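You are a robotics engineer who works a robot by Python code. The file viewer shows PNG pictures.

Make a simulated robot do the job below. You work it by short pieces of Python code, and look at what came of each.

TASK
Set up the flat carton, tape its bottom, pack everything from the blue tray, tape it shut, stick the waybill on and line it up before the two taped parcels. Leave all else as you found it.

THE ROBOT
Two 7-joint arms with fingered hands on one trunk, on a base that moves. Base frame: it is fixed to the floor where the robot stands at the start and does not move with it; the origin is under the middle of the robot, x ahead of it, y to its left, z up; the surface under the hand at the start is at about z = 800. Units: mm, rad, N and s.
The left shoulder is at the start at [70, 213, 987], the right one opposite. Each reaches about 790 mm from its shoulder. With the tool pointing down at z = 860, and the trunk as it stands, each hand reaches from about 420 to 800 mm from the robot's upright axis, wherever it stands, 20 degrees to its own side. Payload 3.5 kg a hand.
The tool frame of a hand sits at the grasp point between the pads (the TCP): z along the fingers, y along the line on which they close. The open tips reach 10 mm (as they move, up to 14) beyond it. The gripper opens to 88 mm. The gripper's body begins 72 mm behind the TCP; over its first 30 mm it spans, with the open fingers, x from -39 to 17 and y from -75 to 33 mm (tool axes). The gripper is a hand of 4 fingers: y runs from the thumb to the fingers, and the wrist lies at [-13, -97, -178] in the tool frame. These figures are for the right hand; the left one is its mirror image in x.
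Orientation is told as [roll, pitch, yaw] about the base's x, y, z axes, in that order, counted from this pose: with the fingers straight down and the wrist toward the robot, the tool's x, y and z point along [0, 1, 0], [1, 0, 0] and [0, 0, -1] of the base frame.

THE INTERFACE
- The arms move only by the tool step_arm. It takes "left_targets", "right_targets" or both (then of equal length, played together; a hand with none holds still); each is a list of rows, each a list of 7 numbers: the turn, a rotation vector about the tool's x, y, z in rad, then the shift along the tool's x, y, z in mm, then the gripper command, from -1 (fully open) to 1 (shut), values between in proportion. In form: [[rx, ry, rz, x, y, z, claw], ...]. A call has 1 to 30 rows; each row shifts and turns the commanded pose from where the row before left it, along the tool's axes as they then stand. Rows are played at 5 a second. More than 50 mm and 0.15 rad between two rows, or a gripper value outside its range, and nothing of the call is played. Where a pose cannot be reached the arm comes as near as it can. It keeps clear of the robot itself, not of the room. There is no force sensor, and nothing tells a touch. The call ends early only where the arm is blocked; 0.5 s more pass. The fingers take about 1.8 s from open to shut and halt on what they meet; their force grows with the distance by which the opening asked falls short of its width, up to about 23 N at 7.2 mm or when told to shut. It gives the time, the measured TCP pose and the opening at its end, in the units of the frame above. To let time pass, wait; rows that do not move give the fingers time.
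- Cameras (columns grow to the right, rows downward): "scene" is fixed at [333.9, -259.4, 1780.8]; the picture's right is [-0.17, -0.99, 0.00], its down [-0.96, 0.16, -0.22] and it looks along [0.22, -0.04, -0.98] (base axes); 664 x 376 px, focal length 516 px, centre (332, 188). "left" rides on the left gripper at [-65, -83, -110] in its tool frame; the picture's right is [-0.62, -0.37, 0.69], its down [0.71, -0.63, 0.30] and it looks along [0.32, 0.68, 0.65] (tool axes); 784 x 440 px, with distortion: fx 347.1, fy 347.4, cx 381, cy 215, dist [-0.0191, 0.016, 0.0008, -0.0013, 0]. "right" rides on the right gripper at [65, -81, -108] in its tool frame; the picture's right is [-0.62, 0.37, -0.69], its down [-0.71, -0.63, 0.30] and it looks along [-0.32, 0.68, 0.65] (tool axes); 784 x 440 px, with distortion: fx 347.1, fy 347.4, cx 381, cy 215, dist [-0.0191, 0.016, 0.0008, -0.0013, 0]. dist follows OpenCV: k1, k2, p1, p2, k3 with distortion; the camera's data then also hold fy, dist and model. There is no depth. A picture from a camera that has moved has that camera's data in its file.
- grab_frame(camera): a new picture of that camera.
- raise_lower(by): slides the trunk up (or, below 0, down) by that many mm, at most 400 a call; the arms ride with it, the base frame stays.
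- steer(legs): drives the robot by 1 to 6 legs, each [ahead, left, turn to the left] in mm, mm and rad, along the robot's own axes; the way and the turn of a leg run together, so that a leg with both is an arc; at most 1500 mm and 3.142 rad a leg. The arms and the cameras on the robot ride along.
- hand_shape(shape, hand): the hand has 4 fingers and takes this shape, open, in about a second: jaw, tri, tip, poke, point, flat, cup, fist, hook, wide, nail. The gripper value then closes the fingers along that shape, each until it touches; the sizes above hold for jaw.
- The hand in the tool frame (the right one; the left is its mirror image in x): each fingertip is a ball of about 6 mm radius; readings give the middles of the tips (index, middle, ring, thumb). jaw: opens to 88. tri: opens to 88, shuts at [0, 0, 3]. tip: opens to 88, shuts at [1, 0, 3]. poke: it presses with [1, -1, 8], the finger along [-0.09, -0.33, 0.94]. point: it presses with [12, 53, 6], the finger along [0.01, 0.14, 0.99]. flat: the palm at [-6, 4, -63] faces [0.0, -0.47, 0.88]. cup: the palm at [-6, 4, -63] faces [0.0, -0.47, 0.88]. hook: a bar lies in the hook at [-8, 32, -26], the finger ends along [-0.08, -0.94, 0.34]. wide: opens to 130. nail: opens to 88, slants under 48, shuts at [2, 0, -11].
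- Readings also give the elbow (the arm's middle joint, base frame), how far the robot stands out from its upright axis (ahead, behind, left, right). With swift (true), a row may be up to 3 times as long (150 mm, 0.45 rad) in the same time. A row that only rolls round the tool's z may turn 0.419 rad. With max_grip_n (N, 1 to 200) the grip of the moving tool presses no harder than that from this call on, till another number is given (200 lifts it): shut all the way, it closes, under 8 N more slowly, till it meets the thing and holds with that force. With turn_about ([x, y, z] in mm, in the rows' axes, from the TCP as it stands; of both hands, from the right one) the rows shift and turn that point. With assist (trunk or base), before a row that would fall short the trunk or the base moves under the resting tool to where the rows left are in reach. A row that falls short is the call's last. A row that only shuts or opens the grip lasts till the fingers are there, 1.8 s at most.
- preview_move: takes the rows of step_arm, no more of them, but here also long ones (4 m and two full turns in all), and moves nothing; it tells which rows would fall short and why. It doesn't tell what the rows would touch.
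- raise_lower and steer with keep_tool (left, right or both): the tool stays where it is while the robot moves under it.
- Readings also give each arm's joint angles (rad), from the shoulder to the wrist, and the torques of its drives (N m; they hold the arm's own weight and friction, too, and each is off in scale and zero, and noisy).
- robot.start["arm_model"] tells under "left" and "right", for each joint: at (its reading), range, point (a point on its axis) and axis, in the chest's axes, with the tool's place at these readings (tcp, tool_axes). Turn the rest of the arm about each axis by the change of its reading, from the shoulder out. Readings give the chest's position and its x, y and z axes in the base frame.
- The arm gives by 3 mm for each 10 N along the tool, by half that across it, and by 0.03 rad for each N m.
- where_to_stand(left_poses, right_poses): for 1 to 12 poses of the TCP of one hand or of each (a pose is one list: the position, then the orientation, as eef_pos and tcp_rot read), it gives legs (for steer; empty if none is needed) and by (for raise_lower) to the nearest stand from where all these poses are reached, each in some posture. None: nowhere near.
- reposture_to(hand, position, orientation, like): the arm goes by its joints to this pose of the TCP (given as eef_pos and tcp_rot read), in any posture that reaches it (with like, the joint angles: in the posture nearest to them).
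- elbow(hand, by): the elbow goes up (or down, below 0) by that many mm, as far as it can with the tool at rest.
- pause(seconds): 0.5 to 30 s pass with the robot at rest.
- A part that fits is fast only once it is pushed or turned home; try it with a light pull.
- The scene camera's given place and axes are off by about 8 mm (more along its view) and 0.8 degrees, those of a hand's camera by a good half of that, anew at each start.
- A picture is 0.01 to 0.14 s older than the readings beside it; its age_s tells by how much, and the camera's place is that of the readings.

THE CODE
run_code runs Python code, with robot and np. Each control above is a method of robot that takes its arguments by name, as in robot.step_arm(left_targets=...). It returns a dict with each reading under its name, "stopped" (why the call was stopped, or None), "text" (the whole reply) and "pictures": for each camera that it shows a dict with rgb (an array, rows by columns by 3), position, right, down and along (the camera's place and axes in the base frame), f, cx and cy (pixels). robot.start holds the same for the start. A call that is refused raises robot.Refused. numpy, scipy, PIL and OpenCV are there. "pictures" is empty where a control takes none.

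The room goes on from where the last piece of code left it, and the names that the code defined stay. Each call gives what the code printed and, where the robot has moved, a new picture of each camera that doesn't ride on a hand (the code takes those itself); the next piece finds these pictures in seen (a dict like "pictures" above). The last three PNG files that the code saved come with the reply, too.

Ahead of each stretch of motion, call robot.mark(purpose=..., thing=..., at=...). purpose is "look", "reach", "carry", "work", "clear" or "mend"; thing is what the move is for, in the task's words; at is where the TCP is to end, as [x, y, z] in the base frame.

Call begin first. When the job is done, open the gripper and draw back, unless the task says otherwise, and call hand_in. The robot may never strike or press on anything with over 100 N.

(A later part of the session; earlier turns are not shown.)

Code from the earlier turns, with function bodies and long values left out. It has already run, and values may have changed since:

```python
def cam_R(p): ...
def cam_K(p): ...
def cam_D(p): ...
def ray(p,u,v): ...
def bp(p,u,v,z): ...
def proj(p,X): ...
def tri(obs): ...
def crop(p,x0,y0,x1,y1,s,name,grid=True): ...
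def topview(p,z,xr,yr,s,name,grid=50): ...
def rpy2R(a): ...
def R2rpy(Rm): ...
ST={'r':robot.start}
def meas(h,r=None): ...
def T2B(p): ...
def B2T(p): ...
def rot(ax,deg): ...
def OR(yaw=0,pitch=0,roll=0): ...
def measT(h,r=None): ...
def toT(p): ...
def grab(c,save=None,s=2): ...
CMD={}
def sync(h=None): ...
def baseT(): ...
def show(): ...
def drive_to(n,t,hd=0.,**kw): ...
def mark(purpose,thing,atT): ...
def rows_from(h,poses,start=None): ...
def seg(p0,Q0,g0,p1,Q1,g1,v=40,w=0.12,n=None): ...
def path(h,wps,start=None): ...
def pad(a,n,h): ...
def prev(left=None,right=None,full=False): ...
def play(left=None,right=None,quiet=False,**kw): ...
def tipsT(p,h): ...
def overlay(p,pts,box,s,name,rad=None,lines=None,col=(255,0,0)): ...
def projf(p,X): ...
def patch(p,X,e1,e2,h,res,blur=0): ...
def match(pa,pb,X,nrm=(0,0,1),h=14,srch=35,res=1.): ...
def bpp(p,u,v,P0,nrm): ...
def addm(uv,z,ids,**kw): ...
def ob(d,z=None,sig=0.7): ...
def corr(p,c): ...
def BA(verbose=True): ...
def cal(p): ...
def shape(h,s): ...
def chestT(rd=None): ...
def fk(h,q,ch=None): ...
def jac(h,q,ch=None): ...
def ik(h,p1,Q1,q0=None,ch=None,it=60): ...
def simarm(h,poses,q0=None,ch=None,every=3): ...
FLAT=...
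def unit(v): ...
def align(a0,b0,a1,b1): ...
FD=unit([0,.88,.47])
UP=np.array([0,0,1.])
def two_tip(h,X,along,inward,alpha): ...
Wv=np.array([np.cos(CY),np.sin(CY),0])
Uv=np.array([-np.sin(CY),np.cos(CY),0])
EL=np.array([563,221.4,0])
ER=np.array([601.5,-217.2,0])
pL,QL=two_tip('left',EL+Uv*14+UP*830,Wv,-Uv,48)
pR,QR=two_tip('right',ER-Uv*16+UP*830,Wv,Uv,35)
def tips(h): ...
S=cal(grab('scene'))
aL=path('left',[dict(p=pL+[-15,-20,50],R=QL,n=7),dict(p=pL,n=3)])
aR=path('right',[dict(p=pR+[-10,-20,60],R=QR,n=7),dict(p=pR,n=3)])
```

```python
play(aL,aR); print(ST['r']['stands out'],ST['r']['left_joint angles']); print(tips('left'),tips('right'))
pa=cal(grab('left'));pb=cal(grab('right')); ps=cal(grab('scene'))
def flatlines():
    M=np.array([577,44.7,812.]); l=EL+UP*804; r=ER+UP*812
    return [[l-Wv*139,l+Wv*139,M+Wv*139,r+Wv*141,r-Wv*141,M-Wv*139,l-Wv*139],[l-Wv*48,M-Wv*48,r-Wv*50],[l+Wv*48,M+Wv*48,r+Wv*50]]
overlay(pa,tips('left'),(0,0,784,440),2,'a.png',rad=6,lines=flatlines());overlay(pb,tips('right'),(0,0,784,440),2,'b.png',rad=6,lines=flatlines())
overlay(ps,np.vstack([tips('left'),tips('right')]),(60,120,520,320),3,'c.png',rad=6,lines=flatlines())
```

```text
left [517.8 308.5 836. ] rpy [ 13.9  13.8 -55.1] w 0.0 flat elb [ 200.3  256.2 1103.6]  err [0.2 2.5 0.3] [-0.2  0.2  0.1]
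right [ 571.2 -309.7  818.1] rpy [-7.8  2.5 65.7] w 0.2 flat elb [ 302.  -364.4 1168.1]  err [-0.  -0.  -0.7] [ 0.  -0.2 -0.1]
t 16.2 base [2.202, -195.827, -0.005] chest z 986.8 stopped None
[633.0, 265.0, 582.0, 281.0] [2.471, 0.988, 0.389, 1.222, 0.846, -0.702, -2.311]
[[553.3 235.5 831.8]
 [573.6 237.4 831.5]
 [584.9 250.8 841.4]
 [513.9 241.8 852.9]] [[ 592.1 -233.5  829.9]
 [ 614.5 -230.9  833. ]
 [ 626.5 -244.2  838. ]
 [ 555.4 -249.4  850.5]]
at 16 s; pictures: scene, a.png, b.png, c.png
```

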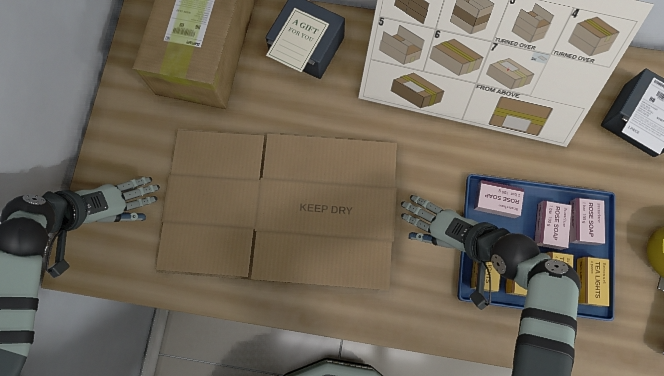

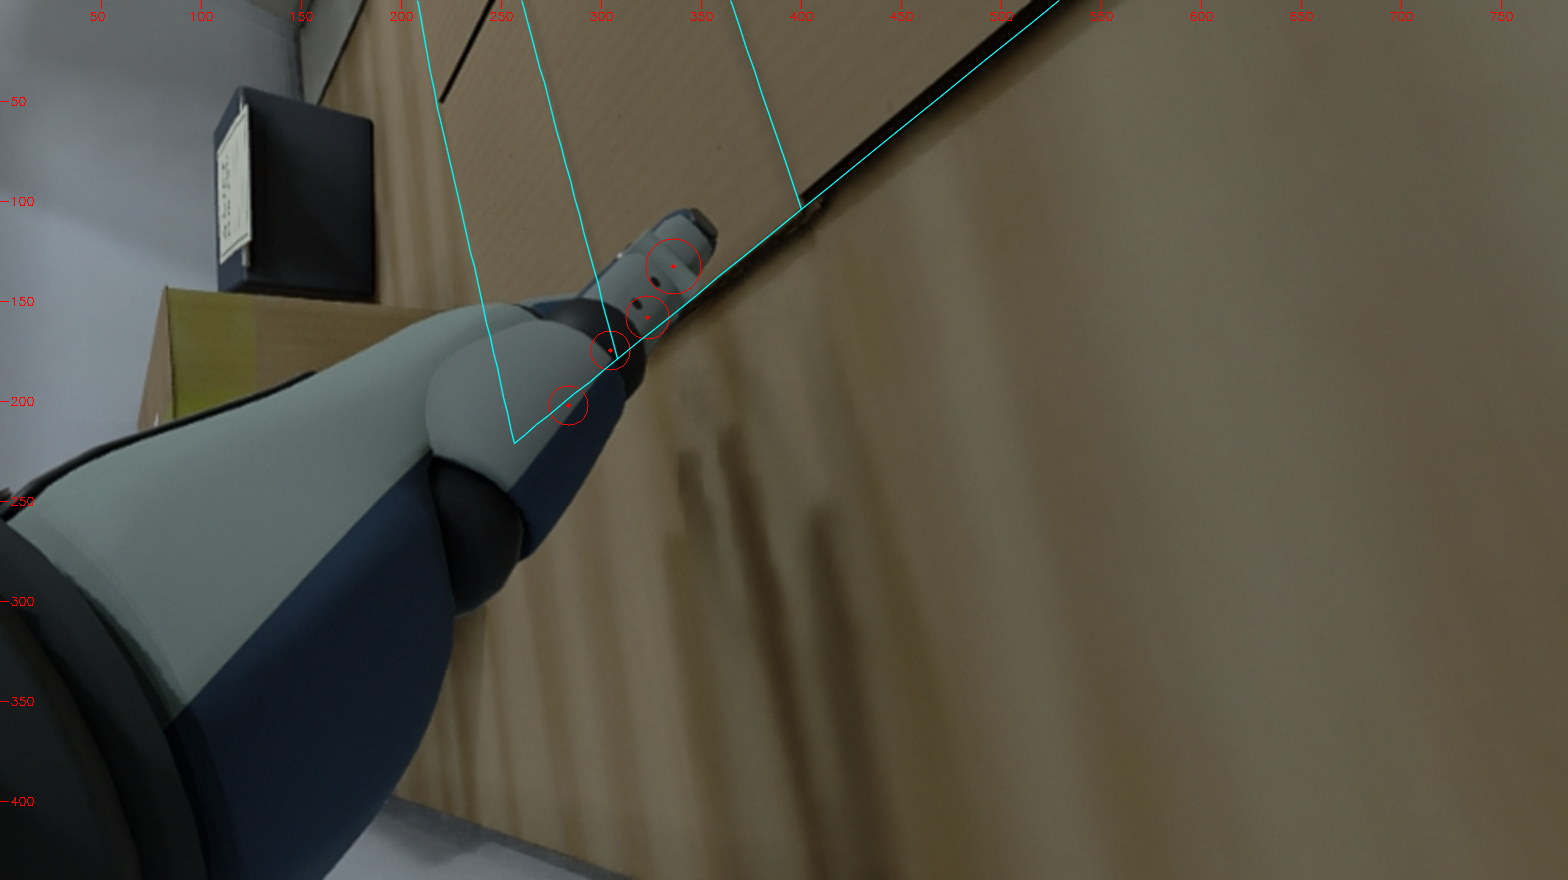

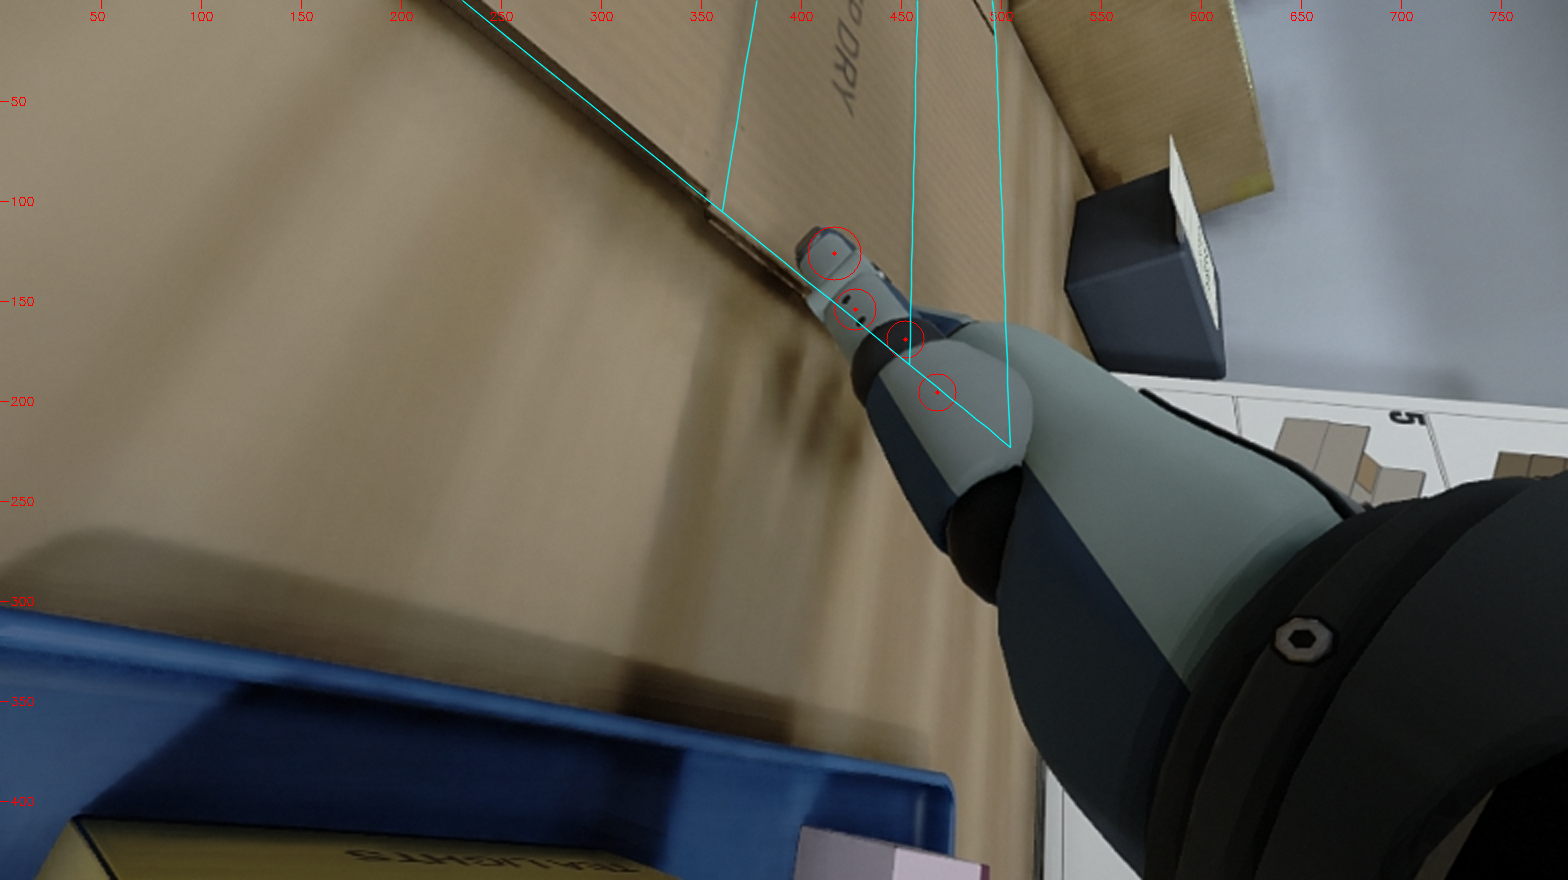

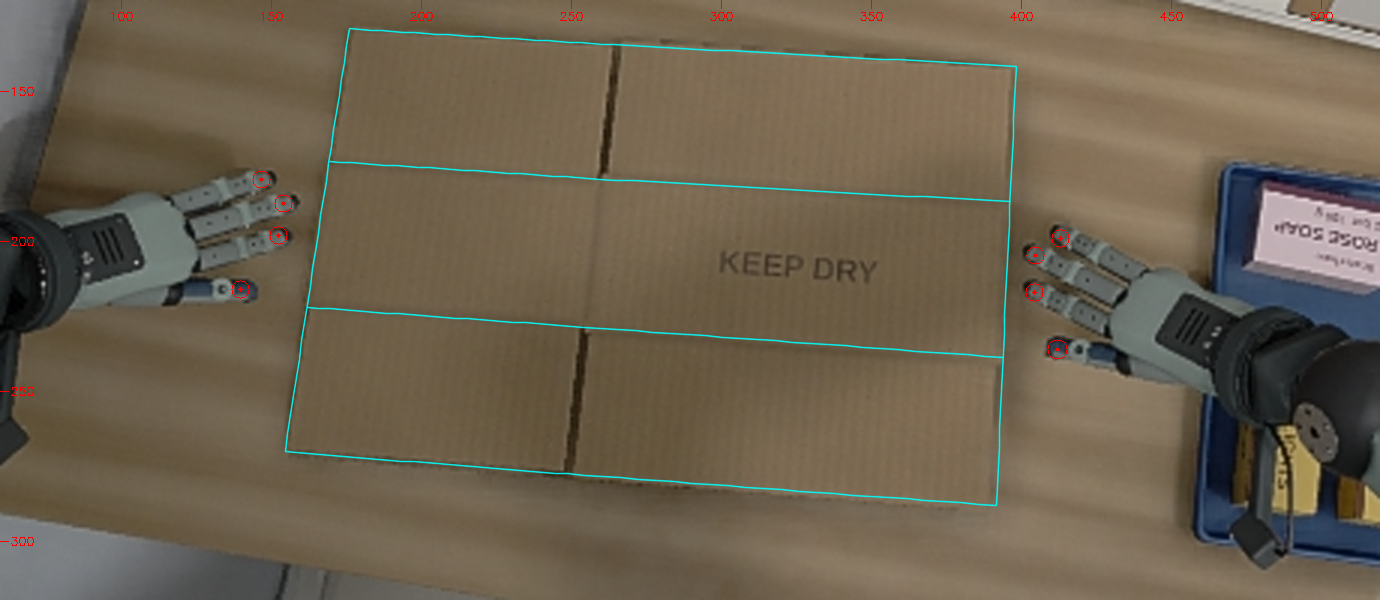

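```python
print(pa['id'],pb['id'],ps['id'])
crop(pb,300,60,430,170,8,'a.png'); crop(pa,340,50,470,160,8,'b.png')
def wrench(h,r1,r0):
    q=r1[h+'_joint angles']; p,Q,P,A=fk(h,q,chestT(r1)); J=np.vstack([np.cross(A,p-P).T/1000,A.T])
    d=np.array(r1[h+'_joint torques'])-np.array(r0[h+'_joint torques']); return d,J
def force(h,r1,r0,X=None):
    """force the hand exerts (N, table frame) at point X, from the torque change"""
    q=r1[h+'_joint angles']; p,Q,P,A=fk(h,q,chestT(r1)); X=p if X is None else X
    J=np.cross(A,X-P)/1000; d=np.array(r1[h+'_joint torques'])-np.array(r0[h+'_joint torques'])
    w=np.array([1,1,1,1,2,2,2.]); F=np.linalg.lstsq(J*w[:,None],d*w,rcond=None)[0]; return F
for i in range(3):
    r=robot.grab_frame(camera='scene'); print(r['left_joint torques'],r['right_joint torques'],r['left_fingertips'][3])
```

```text
13 14 15
Traceback (most recent call last):
  File "code22", line 13, in <module>
    r=robot.grab_frame(camera='scene'); print(r['left_joint torques'],r['right_joint torques'],r['left_fingertips'][3])
                                              ~^^^^^^^^^^^^^^^^^^^^^^
KeyError: 'left_joint torques'
at 16 s; pictures: a.png, b.png
```

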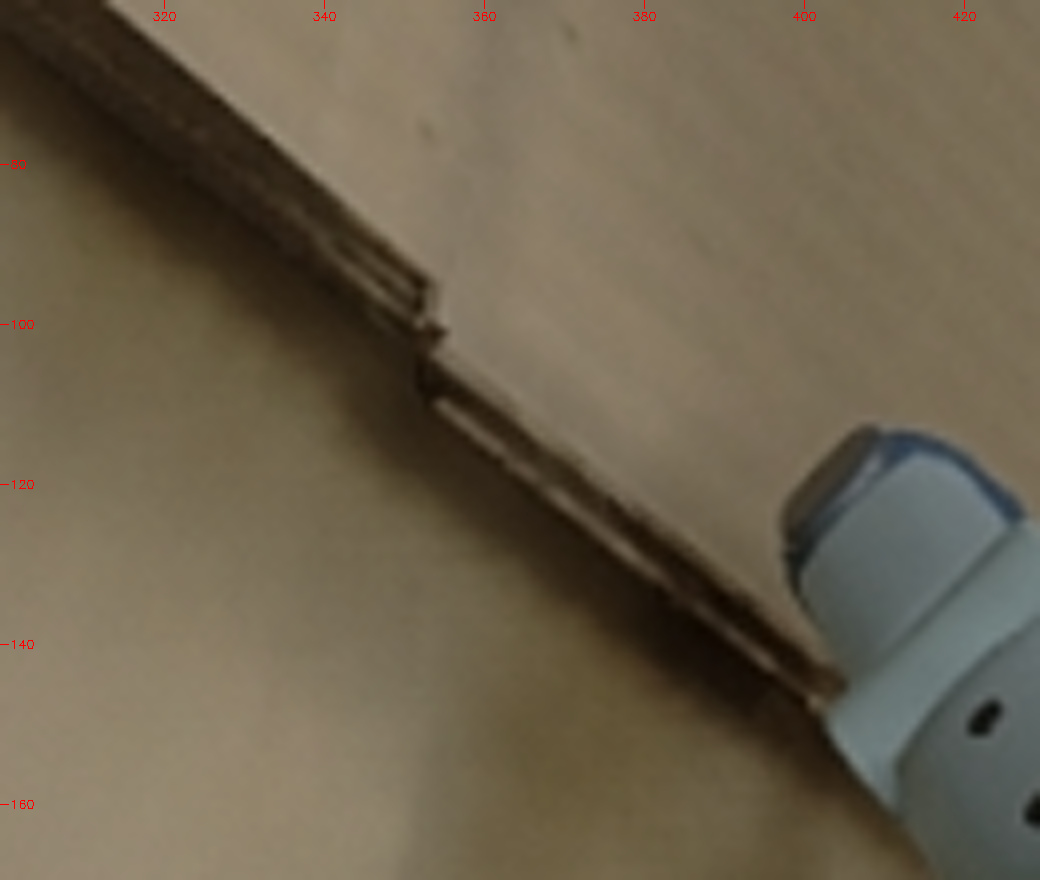

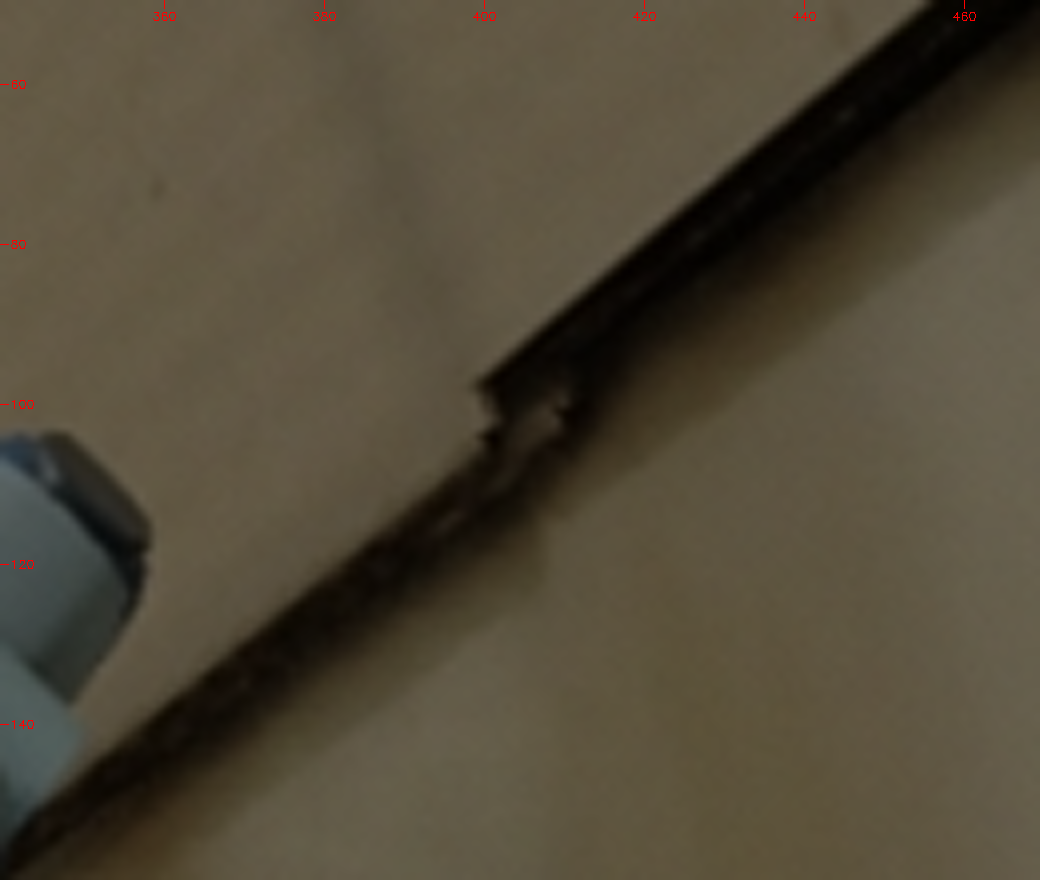

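```python
r0=ST['r']
def LP(u,z,alpha=48,w=0): 
    p,Q=two_tip('left',EL+Uv*u+UP*z+Wv*w,Wv,-Uv,alpha); return dict(p=p,R=Q)
def RP(u,z,alpha=35,w=0): 
    p,Q=two_tip('right',ER-Uv*u+UP*z+Wv*w,Wv,Uv,alpha); return dict(p=p,R=Q)
def feel(hs=('left','right')):
    for h in hs: 
        T=tips(h); print(h,'F',force(h,ST['r'],r0,T[:2].mean(0)),'tips',T[0],T[1],'defl',(np.array(ST['r'][h+'_fingertips'])-np.array(r0[h+'_fingertips']))[:2].round(1).tolist())
play(path('left',[dict(**LP(11,812),n=1),dict(**LP(10,804),n=2)]),path('right',[dict(**RP(12,812),n=1),dict(**RP(11,804),n=2)])); feel()
```

```text
left [517.4 303.3 809.1] rpy [ 13.9  13.8 -55.1] w 0.0 flat elb [ 202.8  265.3 1091. ]  err [-0.5  1.3 -0.6] [-0.2  0.2  0.1]
right [ 571.8 -306.1  793.7] rpy [-8.   2.5 65.5] w 0.2 flat elb [ 312.3 -364.5 1155.5]  err [ 0.9 -1.4  0.9] [-0.1 -0.2 -0.3]
t 18.0 base [2.202, -195.827, -0.005] chest z 986.9 stopped None
left F [-0.7 -0.4  0.7] tips [552.  230.1 804.9] [573.2 232.2 804.6] defl [[-0.8, -0.4, -0.1], [0.0, 0.0, 0.0]]
right F [ 0.4 -0.1 -0.8] tips [ 593.1 -228.8  806.8] [ 615.2 -227.4  808.5] defl [[0.1, 1.1, -1.5], [0.0, 0.0, 0.0]]
at 18 s; pictures: scene
```

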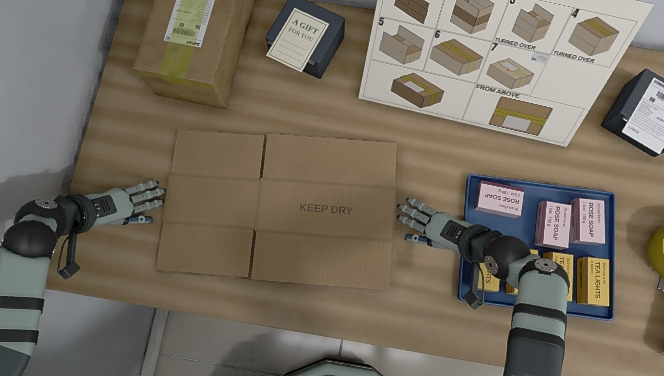

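```python
mark('work','flat carton',RP(150,950)['p'])
play(path('left',[dict(**LP(6,804),n=3)]),path('right',[dict(**RP(-1,804),n=3)])); feel()
pa=cal(grab('left'));pb=cal(grab('right'))
overlay(pa,None,(200,0,600,260),2,'a.png',lines=flatlines());overlay(pb,None,(200,0,600,260),2,'b.png',lines=flatlines())
```

```text
left [517.5 301.6 810. ] rpy [ 14.   13.7 -54.7] w 0.0 flat elb [ 201.4  264.3 1090.1]  err [-0.8  3.6  0.3] [-0.2  0.1  0.4]
right [ 573.2 -295.5  792.7] rpy [-8.   2.4 65.1] w 0.2 flat elb [ 312.2 -354.  1156.6]  err [ 3.4 -2.8 -0.1] [ 0.  -0.3 -0.8]
t 19.1 base [2.202, -195.827, -0.005] chest z 985.1 stopped None
left F [ 2.3 -6.1 -2.9] tips [551.8 230.  805.7] [574.7 232.2 805. ] defl [[-0.7, -1.8, 0.6], [1.4, -0.3, 1.2]]
right F [-0.5  5.9  0.1] tips [ 597.  -221.4  804. ] [ 617.8 -218.8  804. ] defl [[-2.5, -0.7, 1.0], [-0.6, -1.1, 3.9]]
at 19 s; pictures: scene, a.png, b.png
```

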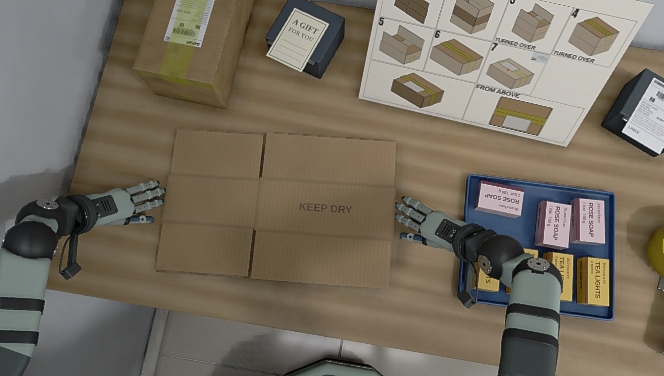

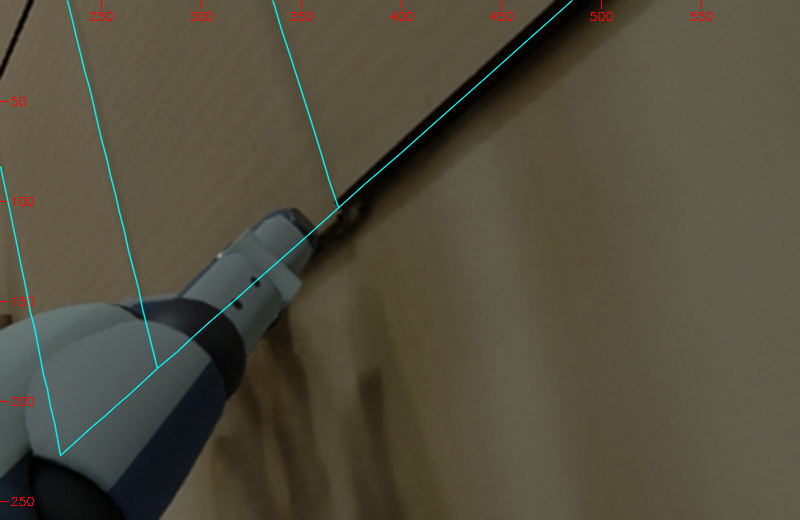

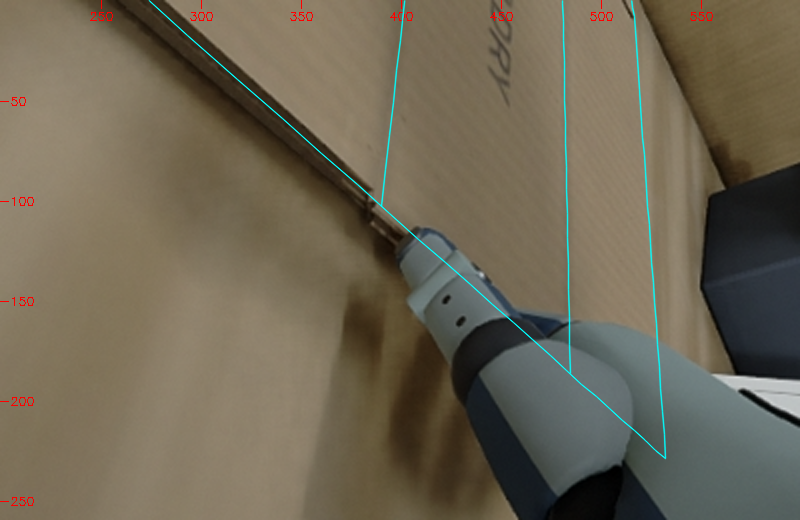

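```python
def arc(phi,ex=0,alpha=35):
    f=np.radians(phi); return RP(-1-ex-177*(1-np.cos(f)),804+177*(np.sin(f)-np.sin(np.radians(2))),alpha)
play(right=path('right',[dict(**arc(f,ex),n=1) for f,ex in [(3,.7),(4.5,1.5),(6,2),(8,2),(10,2),(12,2),(14,2)]])); feel()
pa=cal(grab('left'));pb=cal(grab('right'))
overlay(pa,None,(0,0,784,440),1,'a.png',lines=flatlines());overlay(pb,None,(0,0,784,440),2,'b.png',lines=flatlines())
```

```text
left [516.2 303.1 809.3] rpy [ 14.   13.6 -54. ] w 80.9 flat elb [ 201.1  263.7 1090.2]  err [-2.1  5.1 -0.4] [-0.3 -0.1  1.1]
right [ 571.6 -294.1  831. ] rpy [-8.   2.4 64.3] w 80.9 flat elb [ 297.4 -355.4 1174.9]  err [ 2.4 -8.6  1.5] [-0.  -0.3 -1.5]
t 21.0 base [2.202, -195.827, -0.005] chest z 985.1 stopped None
left F [  1.3 -12.8  -1.9] tips [552.5 230.  807.5] [571.8 232.  807.9] defl [[-0.3, -0.3, -2.2], [-1.0, -0.7, -2.9]]
right F [-0.5 13.1 -0.5] tips [ 595.8 -217.5  845.5] [ 614.8 -215.9  844. ] defl [[-1.4, 1.5, -2.5], [2.1, -0.3, 1.7]]
at 21 s; pictures: scene, a.png, b.png
```

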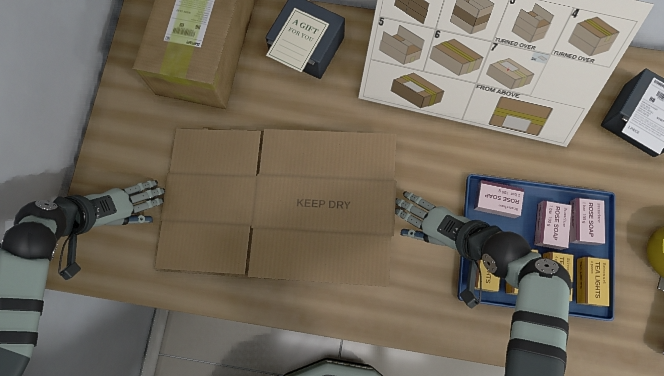

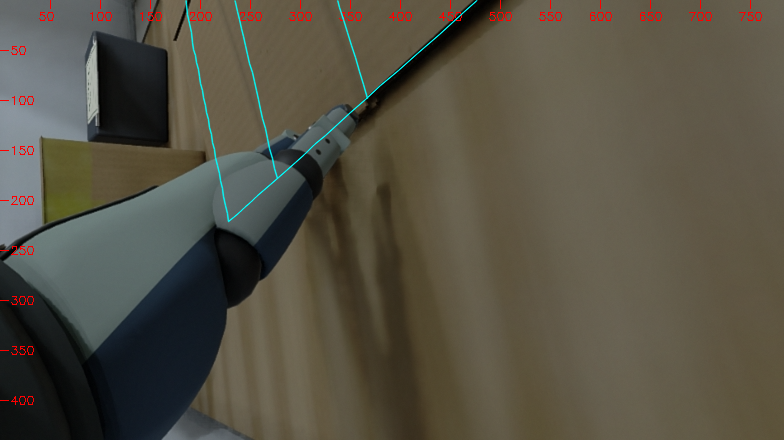

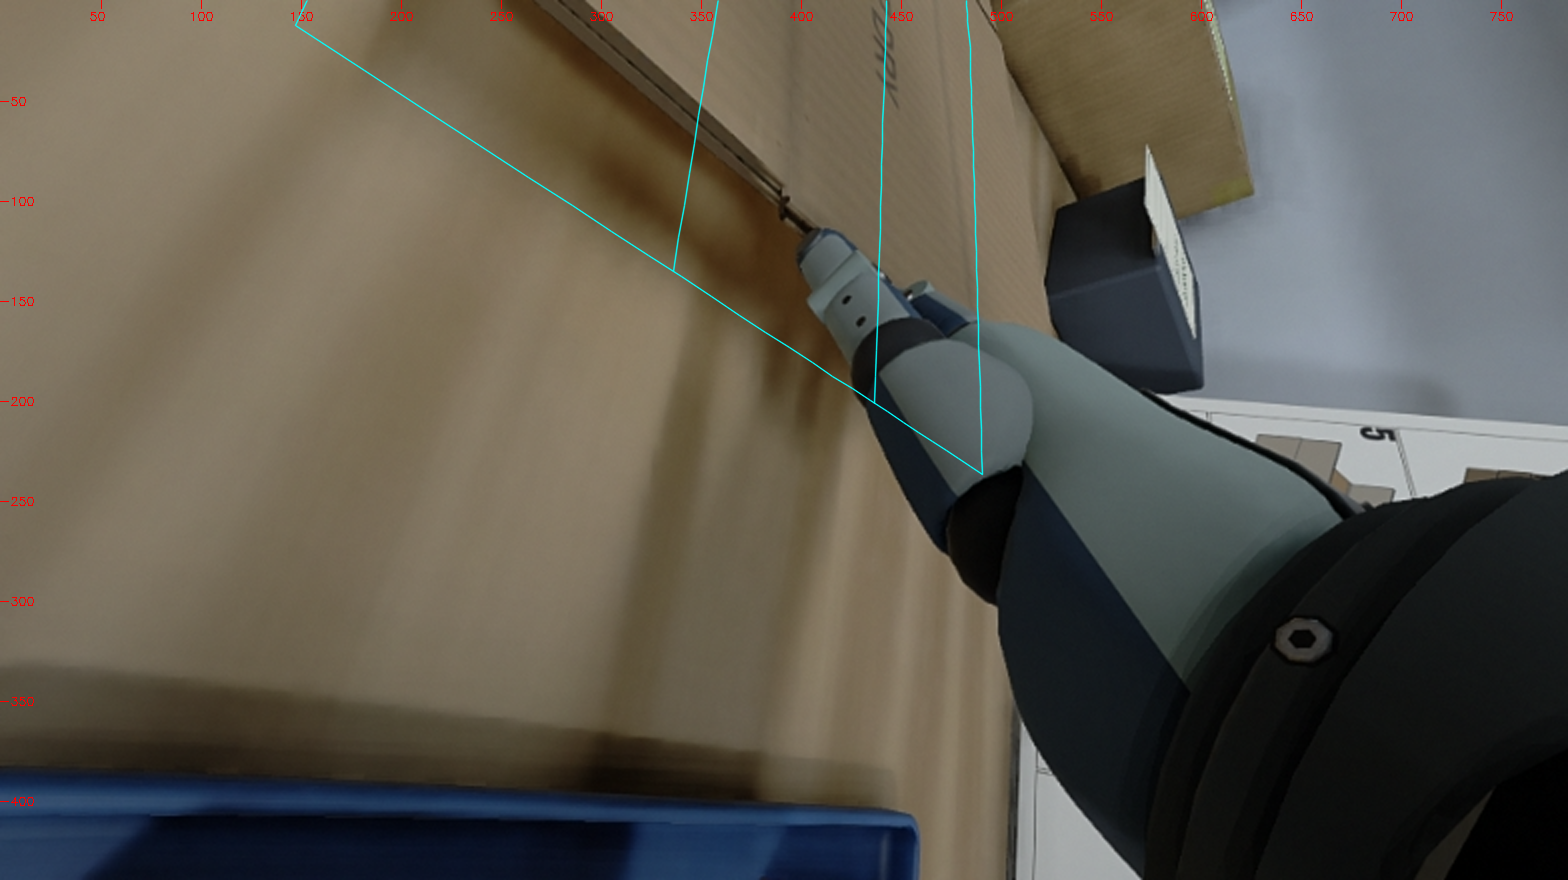

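```python
play(left=path('left',[dict(**LP(6,802),n=1)]),right=path('right',[dict(**arc(f,2),n=1) for f in (16,18,20,22,24)])); feel()
F=force('right',ST['r'],r0,tips('right')[:2].mean(0))
if 8<F[1]<24 and tips('left')[:2,2].max()<809.5:
    play(right=path('right',[dict(**arc(f,2),n=1) for f in (26,28,30,32)])); feel()
pa=cal(grab('left'));pb=cal(grab('right'))
overlay(pa,None,(0,0,784,440),1,'a.png',lines=flatlines());overlay(pb,None,(0,0,784,440),2,'b.png')
```

```text
left [519.4 296.9 809.7] rpy [ 14.   13.  -55.4] w 0.0 flat elb [ 201.6  264.4 1091.3]  err [ 1.1 -1.1  2. ] [-0.8 -0.4 -0.3]
right [ 568.2 -276.5  859.5] rpy [-7.9  2.5 65.7] w 80.9 flat elb [ 283.4 -352.1 1185.5]  err [-0.1 -1.1  0.8] [-0.1 -0.2 -0.1]
t 22.5 base [2.202, -195.827, -0.005] chest z 985.1 stopped None
left F [-0.3  0.5 -3.9] tips [555.7 219.4 809.4] [574.6 225.2 806.1] defl [[-0.4, 3.4, -3.8], [-0.3, 0.2, 0.3]]
right F [ 2.2  1.2 -1.1] tips [ 590.7 -196.8  876.7] [ 611.6 -197.   873.6] defl [[-0.8, 3.7, -5.6], [0.3, 0.7, 0.6]]
at 23 s; pictures: scene, a.png, b.png
```

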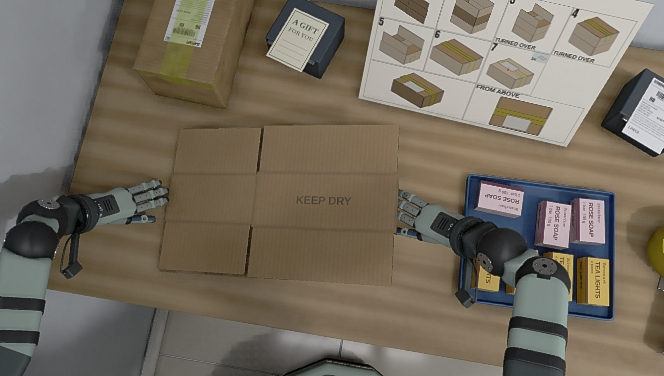

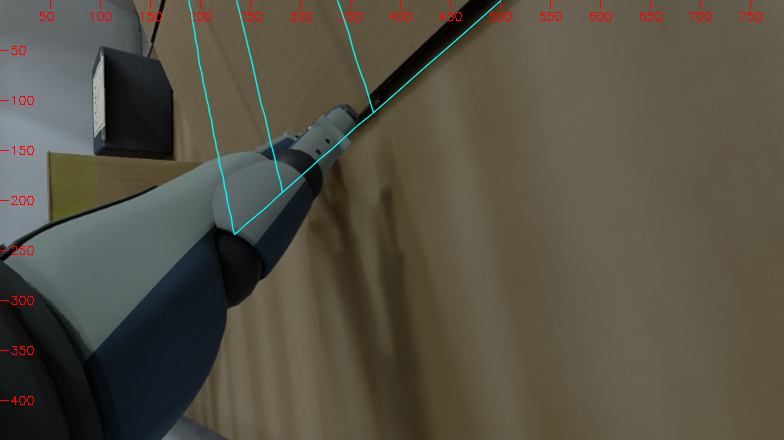

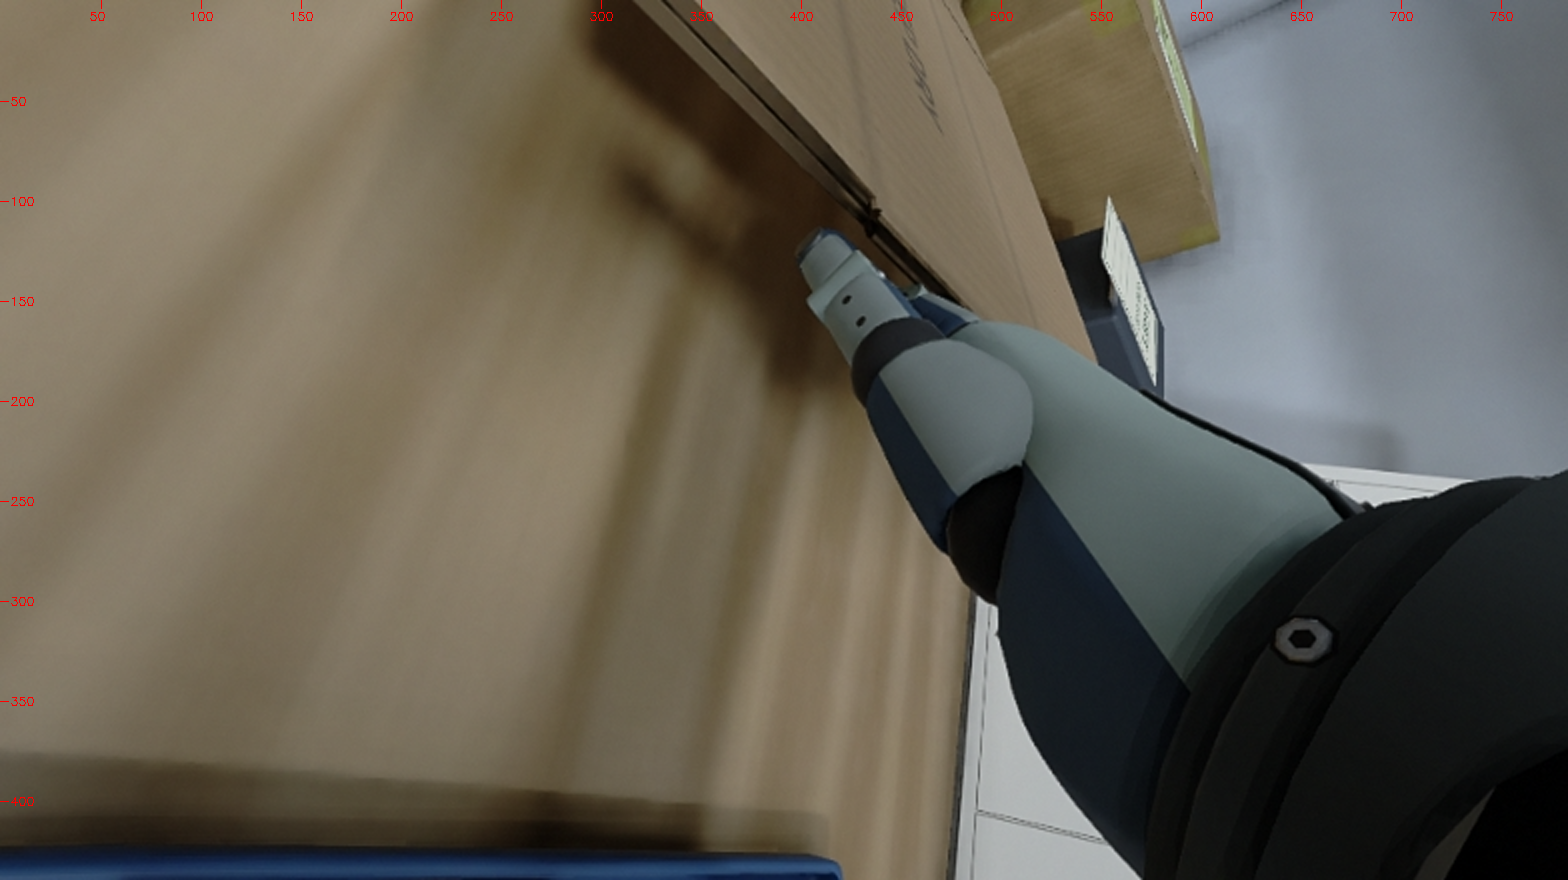

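```python
mark('mend','flat carton',RP(25,835)['p'])
aR=path('right',[dict(**RP(-6,812),v=18),dict(**RP(4,806),n=2),dict(**RP(16,806),n=2),dict(**RP(18,850,42),n=2)])
aL=path('left',[dict(n=len(aR)-2),dict(**LP(10,850),n=2)])
play(aL,aR)
ps=cal(grab('scene')); overlay(ps,None,(120,100,440,310),5,'c.png',lines=flatlines())
pb=cal(grab('right'));overlay(pb,None,(0,0,784,440),1,'b.png',lines=flatlines())
```

```text
left [519.7 303.3 856.5] rpy [ 14.1  13.9 -55.2] w 0.0 flat elb [ 202.5  252.3 1112.6]  err [1.8 1.3 0.8] [-0.   0.1 -0. ]
right [ 572.9 -312.   848.2] rpy [-11.1   8.6  65.3] w 80.9 flat elb [ 283.9 -352.9 1187.3]  err [1.3 0.5 0.3] [ 0.1  0.  -0.2]
t 25.1 base [2.202, -195.827, -0.005] chest z 985.5 stopped None
at 25 s; pictures: scene, c.png, b.png
```

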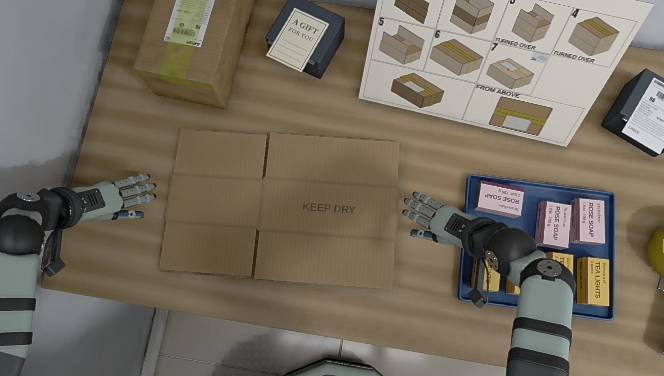

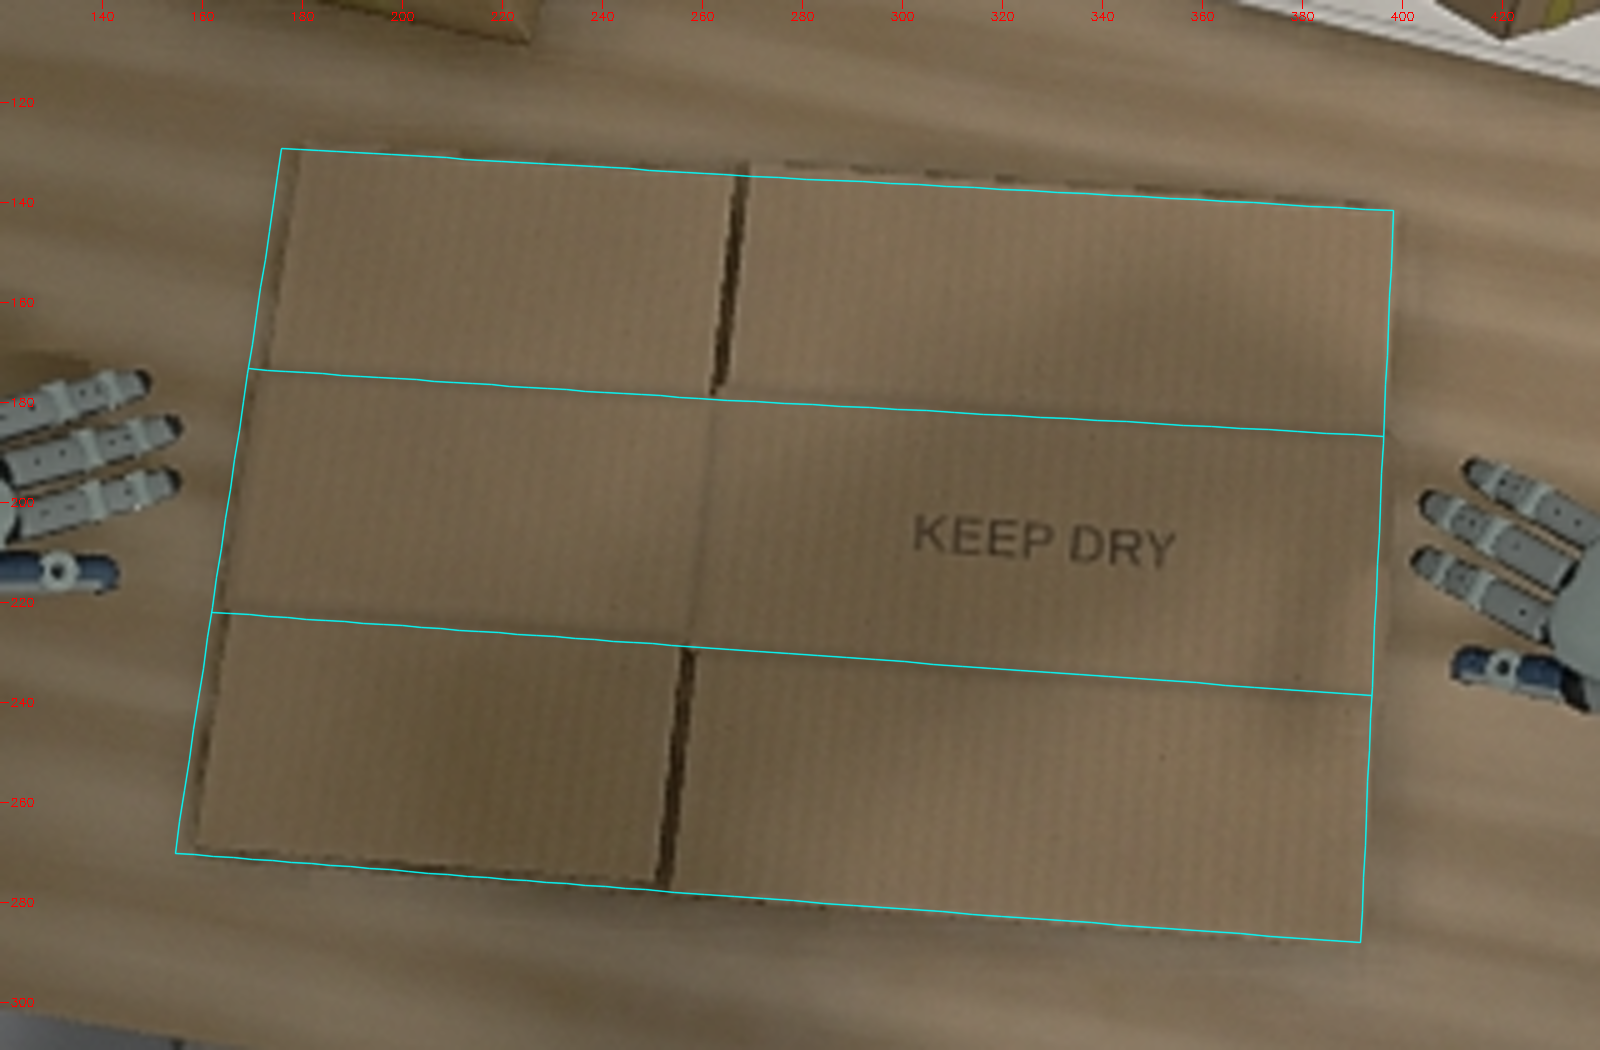

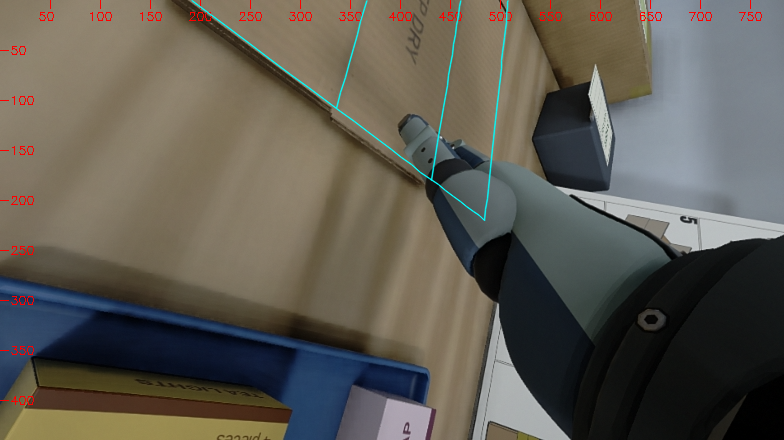

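```python
EL=np.array([565,216.2,0]); ER=np.array([603.5,-222.4,0])
def CP(s,w,z): return EL-Uv*s+Wv*w+UP*z
def TT(h,X,al,inw,alpha): 
    p,Q=two_tip(h,X,al,inw,alpha); return dict(p=p,R=Q)
Lin=lambda w,z,alpha=25,s=205: TT('left',CP(s,w,z),Uv,Wv,alpha)
Rpin=lambda z: TT('right',CP(235,15,z),Wv,Uv,45)
c,C=chestT()
for dz in (0,120,200,280):
    print('dz',dz); ch=(c+[0,0,dz],C)
    ql,_,_=ik('left',*CMD['left'],ch=ch); qr,_,_=ik('right',*CMD['right'],ch=ch)
    simarm('left',path('left',[Lin(-165,850),Lin(-155,809),Lin(-70,809)]),ql,ch,every=100)
    simarm('left',path('left',[Lin(-165,850),Lin(-155,809)]),ql,ch,every=100)
    simarm('right',path('right',[Rpin(850),Rpin(812)]),qr,ch,every=100)
```

```text
dz 0
0 e 0.0 q [2.58, 1.07, 0.48, 1.41, 0.96, -0.52, -2.16] elb [ 179.7  269.4 1101.8] wr [ 443.2  299.3 1045.3]
18 e 0.0 q [2.62, -0.33, 0.46, 2.27, 0.67, 0.03, 1.06] elb [ 234.6  -89.4 1211.3] wr [347.9 -99.7 952. ]
0 e 0.0 q [2.58, 1.07, 0.48, 1.41, 0.96, -0.52, -2.16] elb [ 179.7  269.4 1101.8] wr [ 443.2  299.3 1045.3]
15 e 6.6 q [2.76, -0.4, 0.7, 2.51, 0.71, -0.0, 1.35] elb [ 192.9 -115.1 1222.9] wr [ 270.4 -112.7  952. ]
0 e 0.0 q [2.43, -0.29, -0.22, 1.5, -0.76, -0.37, -0.64] elb [ 282.  -330.8 1182.3] wr [ 522.2 -328.2 1038.4]
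6 e 0.0 q [2.26, -0.4, 0.38, 1.18, -0.06, -0.54, -0.66] elb [ 297.7 -284.  1135.3] wr [ 519.  -137.9 1005.5]
dz 120
0 e 0.0 q [2.28, 1.17, 0.52, 1.46, 0.7, -0.36, -2.15] elb [ 190.7  282.8 1170.2] wr [ 443.2  299.3 1045.3]
18 e 0.0 q [2.05, -0.21, 0.52, 2.09, 1.07, 0.33, 1.15] elb [ 339.7  -59.8 1214.7] wr [347.9 -99.7 952. ]
0 e 0.0 q [2.28, 1.17, 0.52, 1.46, 0.7, -0.36, -2.15] elb [ 190.7  282.8 1170.2] wr [ 443.2  299.3 1045.3]
15 e 0.0 q [2.03, -0.4, 0.62, 2.36, 1.21, 0.33, 1.59] elb [ 323.2 -112.4 1202.8] wr [ 263.2 -106.9  952. ]
0 e 0.0 q [2.17, -0.31, -0.22, 1.51, -0.66, -0.14, -0.74] elb [ 323.7 -323.9 1241.3] wr [ 522.2 -328.2 1038.4]
6 e 0.0 q [1.96, -0.4, 0.41, 1.11, 0.1, -0.34, -0.83] elb [ 331.8 -283.3 1181.4] wr [ 519.  -137.9 1005.5]
dz 200
0 e 0.0 q [1.99, 1.14, 0.56, 1.39, 0.47, -0.31, -2.13] elb [ 211.7  278.8 1217.7] wr [ 443.2  299.3 1045.3]
18 e 0.0 q [1.72, -0.14, 0.53, 1.87, 1.2, 0.5, 1.09] elb [ 365.6  -40.  1203. ] wr [347.9 -99.7 952. ]
0 e 0.0 q [1.99, 1.14, 0.56, 1.39, 0.47, -0.31, -2.13] elb [ 211.7  278.8 1217.7] wr [ 443.2  299.3 1045.3]
15 e 0.0 q [1.64, -0.3, 0.55, 2.1, 1.42, 0.51, 1.55] elb [ 353.2  -85.4 1179.1] wr [ 263.2 -106.9  952. ]
0 e 0.0 q [1.95, -0.3, -0.22, 1.41, -0.58, -0.04, -0.78] elb [ 347.9 -328.  1265.4] wr [ 522.2 -328.2 1038.4]
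6 e 0.0 q [1.69, -0.4, 0.41, 0.93, 0.18, -0.28, -0.97] elb [ 342.6 -283.3 1191.2] wr [ 519.  -137.9 1005.5]
dz 280
0 e 0.0 q [1.65, 1.05, 0.64, 1.23, 0.23, -0.31, -2.08] elb [ 238.9  264.6 1253.6] wr [ 443.2  299.3 1045.3]
18 e 0.1 q [0.66, 0.45, 1.89, 1.57, 1.18, 1.55, -0.28] elb [ 252.8  120.4 1051.2] wr [348.  -99.7 952. ]
0 e 0.0 q [1.65, 1.05, 0.64, 1.23, 0.23, -0.31, -2.08] elb [ 238.9  264.6 1253.6] wr [ 443.2  299.3 1045.3]
15 e 0.0 q [0.34, 0.49, 2.06, 1.83, 1.16, 1.81, -0.35] elb [ 180.2  132.4 1012.9] wr [ 263.3 -106.9  952. ]
0 e 0.0 q [1.71, -0.27, -0.23, 1.22, -0.51, 0.01, -0.81] elb [ 361.5 -337.8 1277.5] wr [ 522.2 -328.2 1038.4]
6 e 0.6 q [1.26, -0.4, 0.7, 0.43, 0.45, -0.28, -1.49] elb [ 319.4 -276.8 1164.5] wr [ 518.5 -138.4 1005.5]
at 25 s; pictures: none, as the robot has not moved
```

```python
def two_tip(h,X,along,inward,alpha,pair=(0,1)):
    T=FLAT[h]; al=np.radians(alpha); i,j=pair
    Q=align(T[j]-T[i],FD,along,np.cos(al)*np.array(inward)-np.sin(al)*UP)
    return np.array(X,float)-Q@(T[i]+T[j])/2,Q
def TT(h,X,al,inw,alpha,pair=(0,1)): 
    p,Q=two_tip(h,X,al,inw,alpha,pair); return dict(p=p,R=Q)
Lin=lambda w,z,alpha=25,s=200: TT('left',CP(s,w,z),Uv,Wv,alpha,(1,2))
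def trunk(by,keep='both'):
    r=robot.raise_lower(by=by,**({'keep_tool':keep} if keep else {})); ST['r']=r
    if not keep: sync()
    elif keep!='both': sync('left' if keep=='right' else 'right')
    show()
mark('reach','flat carton',Lin(-155,809)['p'])
trunk(150)
aL=path('left',[dict(**Lin(-160,845),n=10),dict(**Lin(-156,815),n=2)]); aR=path('right',[dict(**Rpin(850),n=10),dict(**Rpin(826),n=2)])
simarm('left',aL); r=prev(aL,aR)
```

```text
left [518.5 304.6 854.1] rpy [ 14.1  13.9 -55.2] w 0.0 flat elb [ 215.6  271.3 1194.6]  err [ 0.6  2.6 -1.6] [-0.   0.1 -0. ]
right [ 571.4 -312.4  847.2] rpy [-11.1   8.6  65.3] w 80.9 flat elb [ 341.2 -349.8 1254.9]  err [-0.1 -0.  -0.7] [ 0.1  0.  -0.2]
t 28.0 base [2.202, -195.827, -0.005] chest z 1137.7 stopped None
0 e 0.0 q [2.17, 1.17, 0.53, 1.44, 0.62, -0.39, -2.19] elb [ 196.9  284.2 1188.4] wr [ 441.9  304.1 1044.4]
3 e 0.0 q [2.29, 1.42, 0.56, 1.88, 0.68, -0.07, -1.93] elb [ 137.6  307.6 1156.5] wr [ 378.5  234.3 1027.8]
6 e 0.0 q [2.28, 1.59, 0.54, 2.25, 0.63, 0.24, -1.67] elb [ 101.3  313.2 1124.2] wr [ 312.7  161.4 1008.9]
9 e 1.9 q [2.05, 1.49, 0.41, 2.51, 0.2, 0.62, -1.56] elb [ 122.   310.9 1129.9] wr [246.8  86.  987.1]
11 e 0.0 q [1.87, 1.36, 0.38, 2.44, -0.09, 0.63, -1.67] elb [ 155.9  303.7 1132.8] wr [249.   84.9 958.2]
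every row is in reach
left fingertips at the last pose, as now bent (base frame): [[384.0, -152.0, 819.0], [402.0, -143.0, 812.0], [411.0, -126.0, 818.0], [344.0, -146.0, 838.0]]
right fingertips at the last pose, as now bent (base frame): [[555.0, -206.0, 830.0], [575.0, -213.0, 830.0], [583.0, -228.0, 838.0], [514.0, -208.0, 850.0]]
at 28 s; pictures: scene
```

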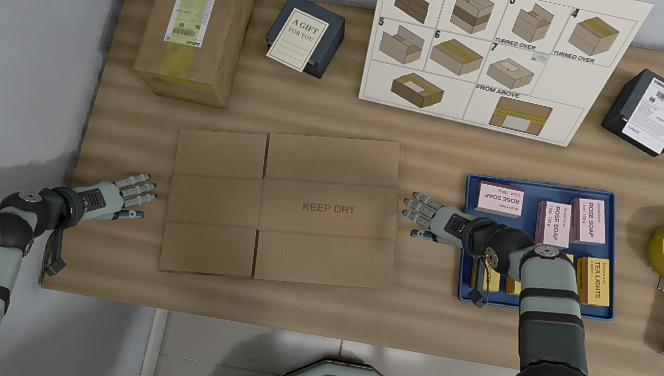

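```python
play(aL,aR); r0=ST['r']; print(ST['r']['stands out']); print(tips('left'),tips('right')); print(ST['r']['left_fingertips'],ST['r']['right_fingertips'])
def flatlines():
    return [[CP(0,-139,806),CP(0,139,806),CP(177,139,812),CP(177,141,812),CP(440,141,812),CP(440,-141,812),CP(177,-141,812),CP(177,-139,812),CP(0,-139,806)],[CP(0,-48,806),CP(177,-48,812),CP(440,-50,812)],[CP(0,-141,800),CP(263,-141,800)]]
pa=cal(grab('left'));pb=cal(grab('right'))
overlay(pa,tips('left'),(100,0,600,280),3,'a.png',lines=flatlines());overlay(pb,None,(0,0,784,440),2,'b.png',lines=flatlines())
```

```text
left [345.3  18.8 792.3] rpy [ -5.   -5.9 -21.9] w 0.0 flat elb [ 150.1  303.6 1134.9]  err [ 0.6  2.8 -0.6] [ 0.  -0.   0.1]
right [570.3 -93.1 826.4] rpy [-12.6  11.1  65. ] w 80.9 flat elb [ 339.3 -297.1 1193.3]  err [ 1.8  0.9 -1.4] [ 0.2 -0.  -0.2]
t 30.9 base [2.202, -195.827, -0.005] chest z 1136.1 stopped None
[631.0, 265.0, 574.0, 279.0]
[[412.2 -18.1 817.4]
 [427.1  -3.6 813.9]
 [430.2  16.1 817.9]
 [373.6 -24.6 837.6]] [[592.4 -13.3 828.1]
 [613.7 -12.4 827.5]
 [625.5 -25.2 835.6]
 [554.3 -28.2 847.9]]
[[-10.8, 78.0, -16.3], [8.5, 86.1, -13.6], [27.5, 82.0, -19.7], [-33.2, 46.9, -38.0]] [[9.6, 79.8, -19.9], [-9.2, 89.6, -17.0], [-26.4, 81.5, -20.0], [34.1, 47.0, -39.5]]
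at 31 s; pictures: scene, a.png, b.png
```

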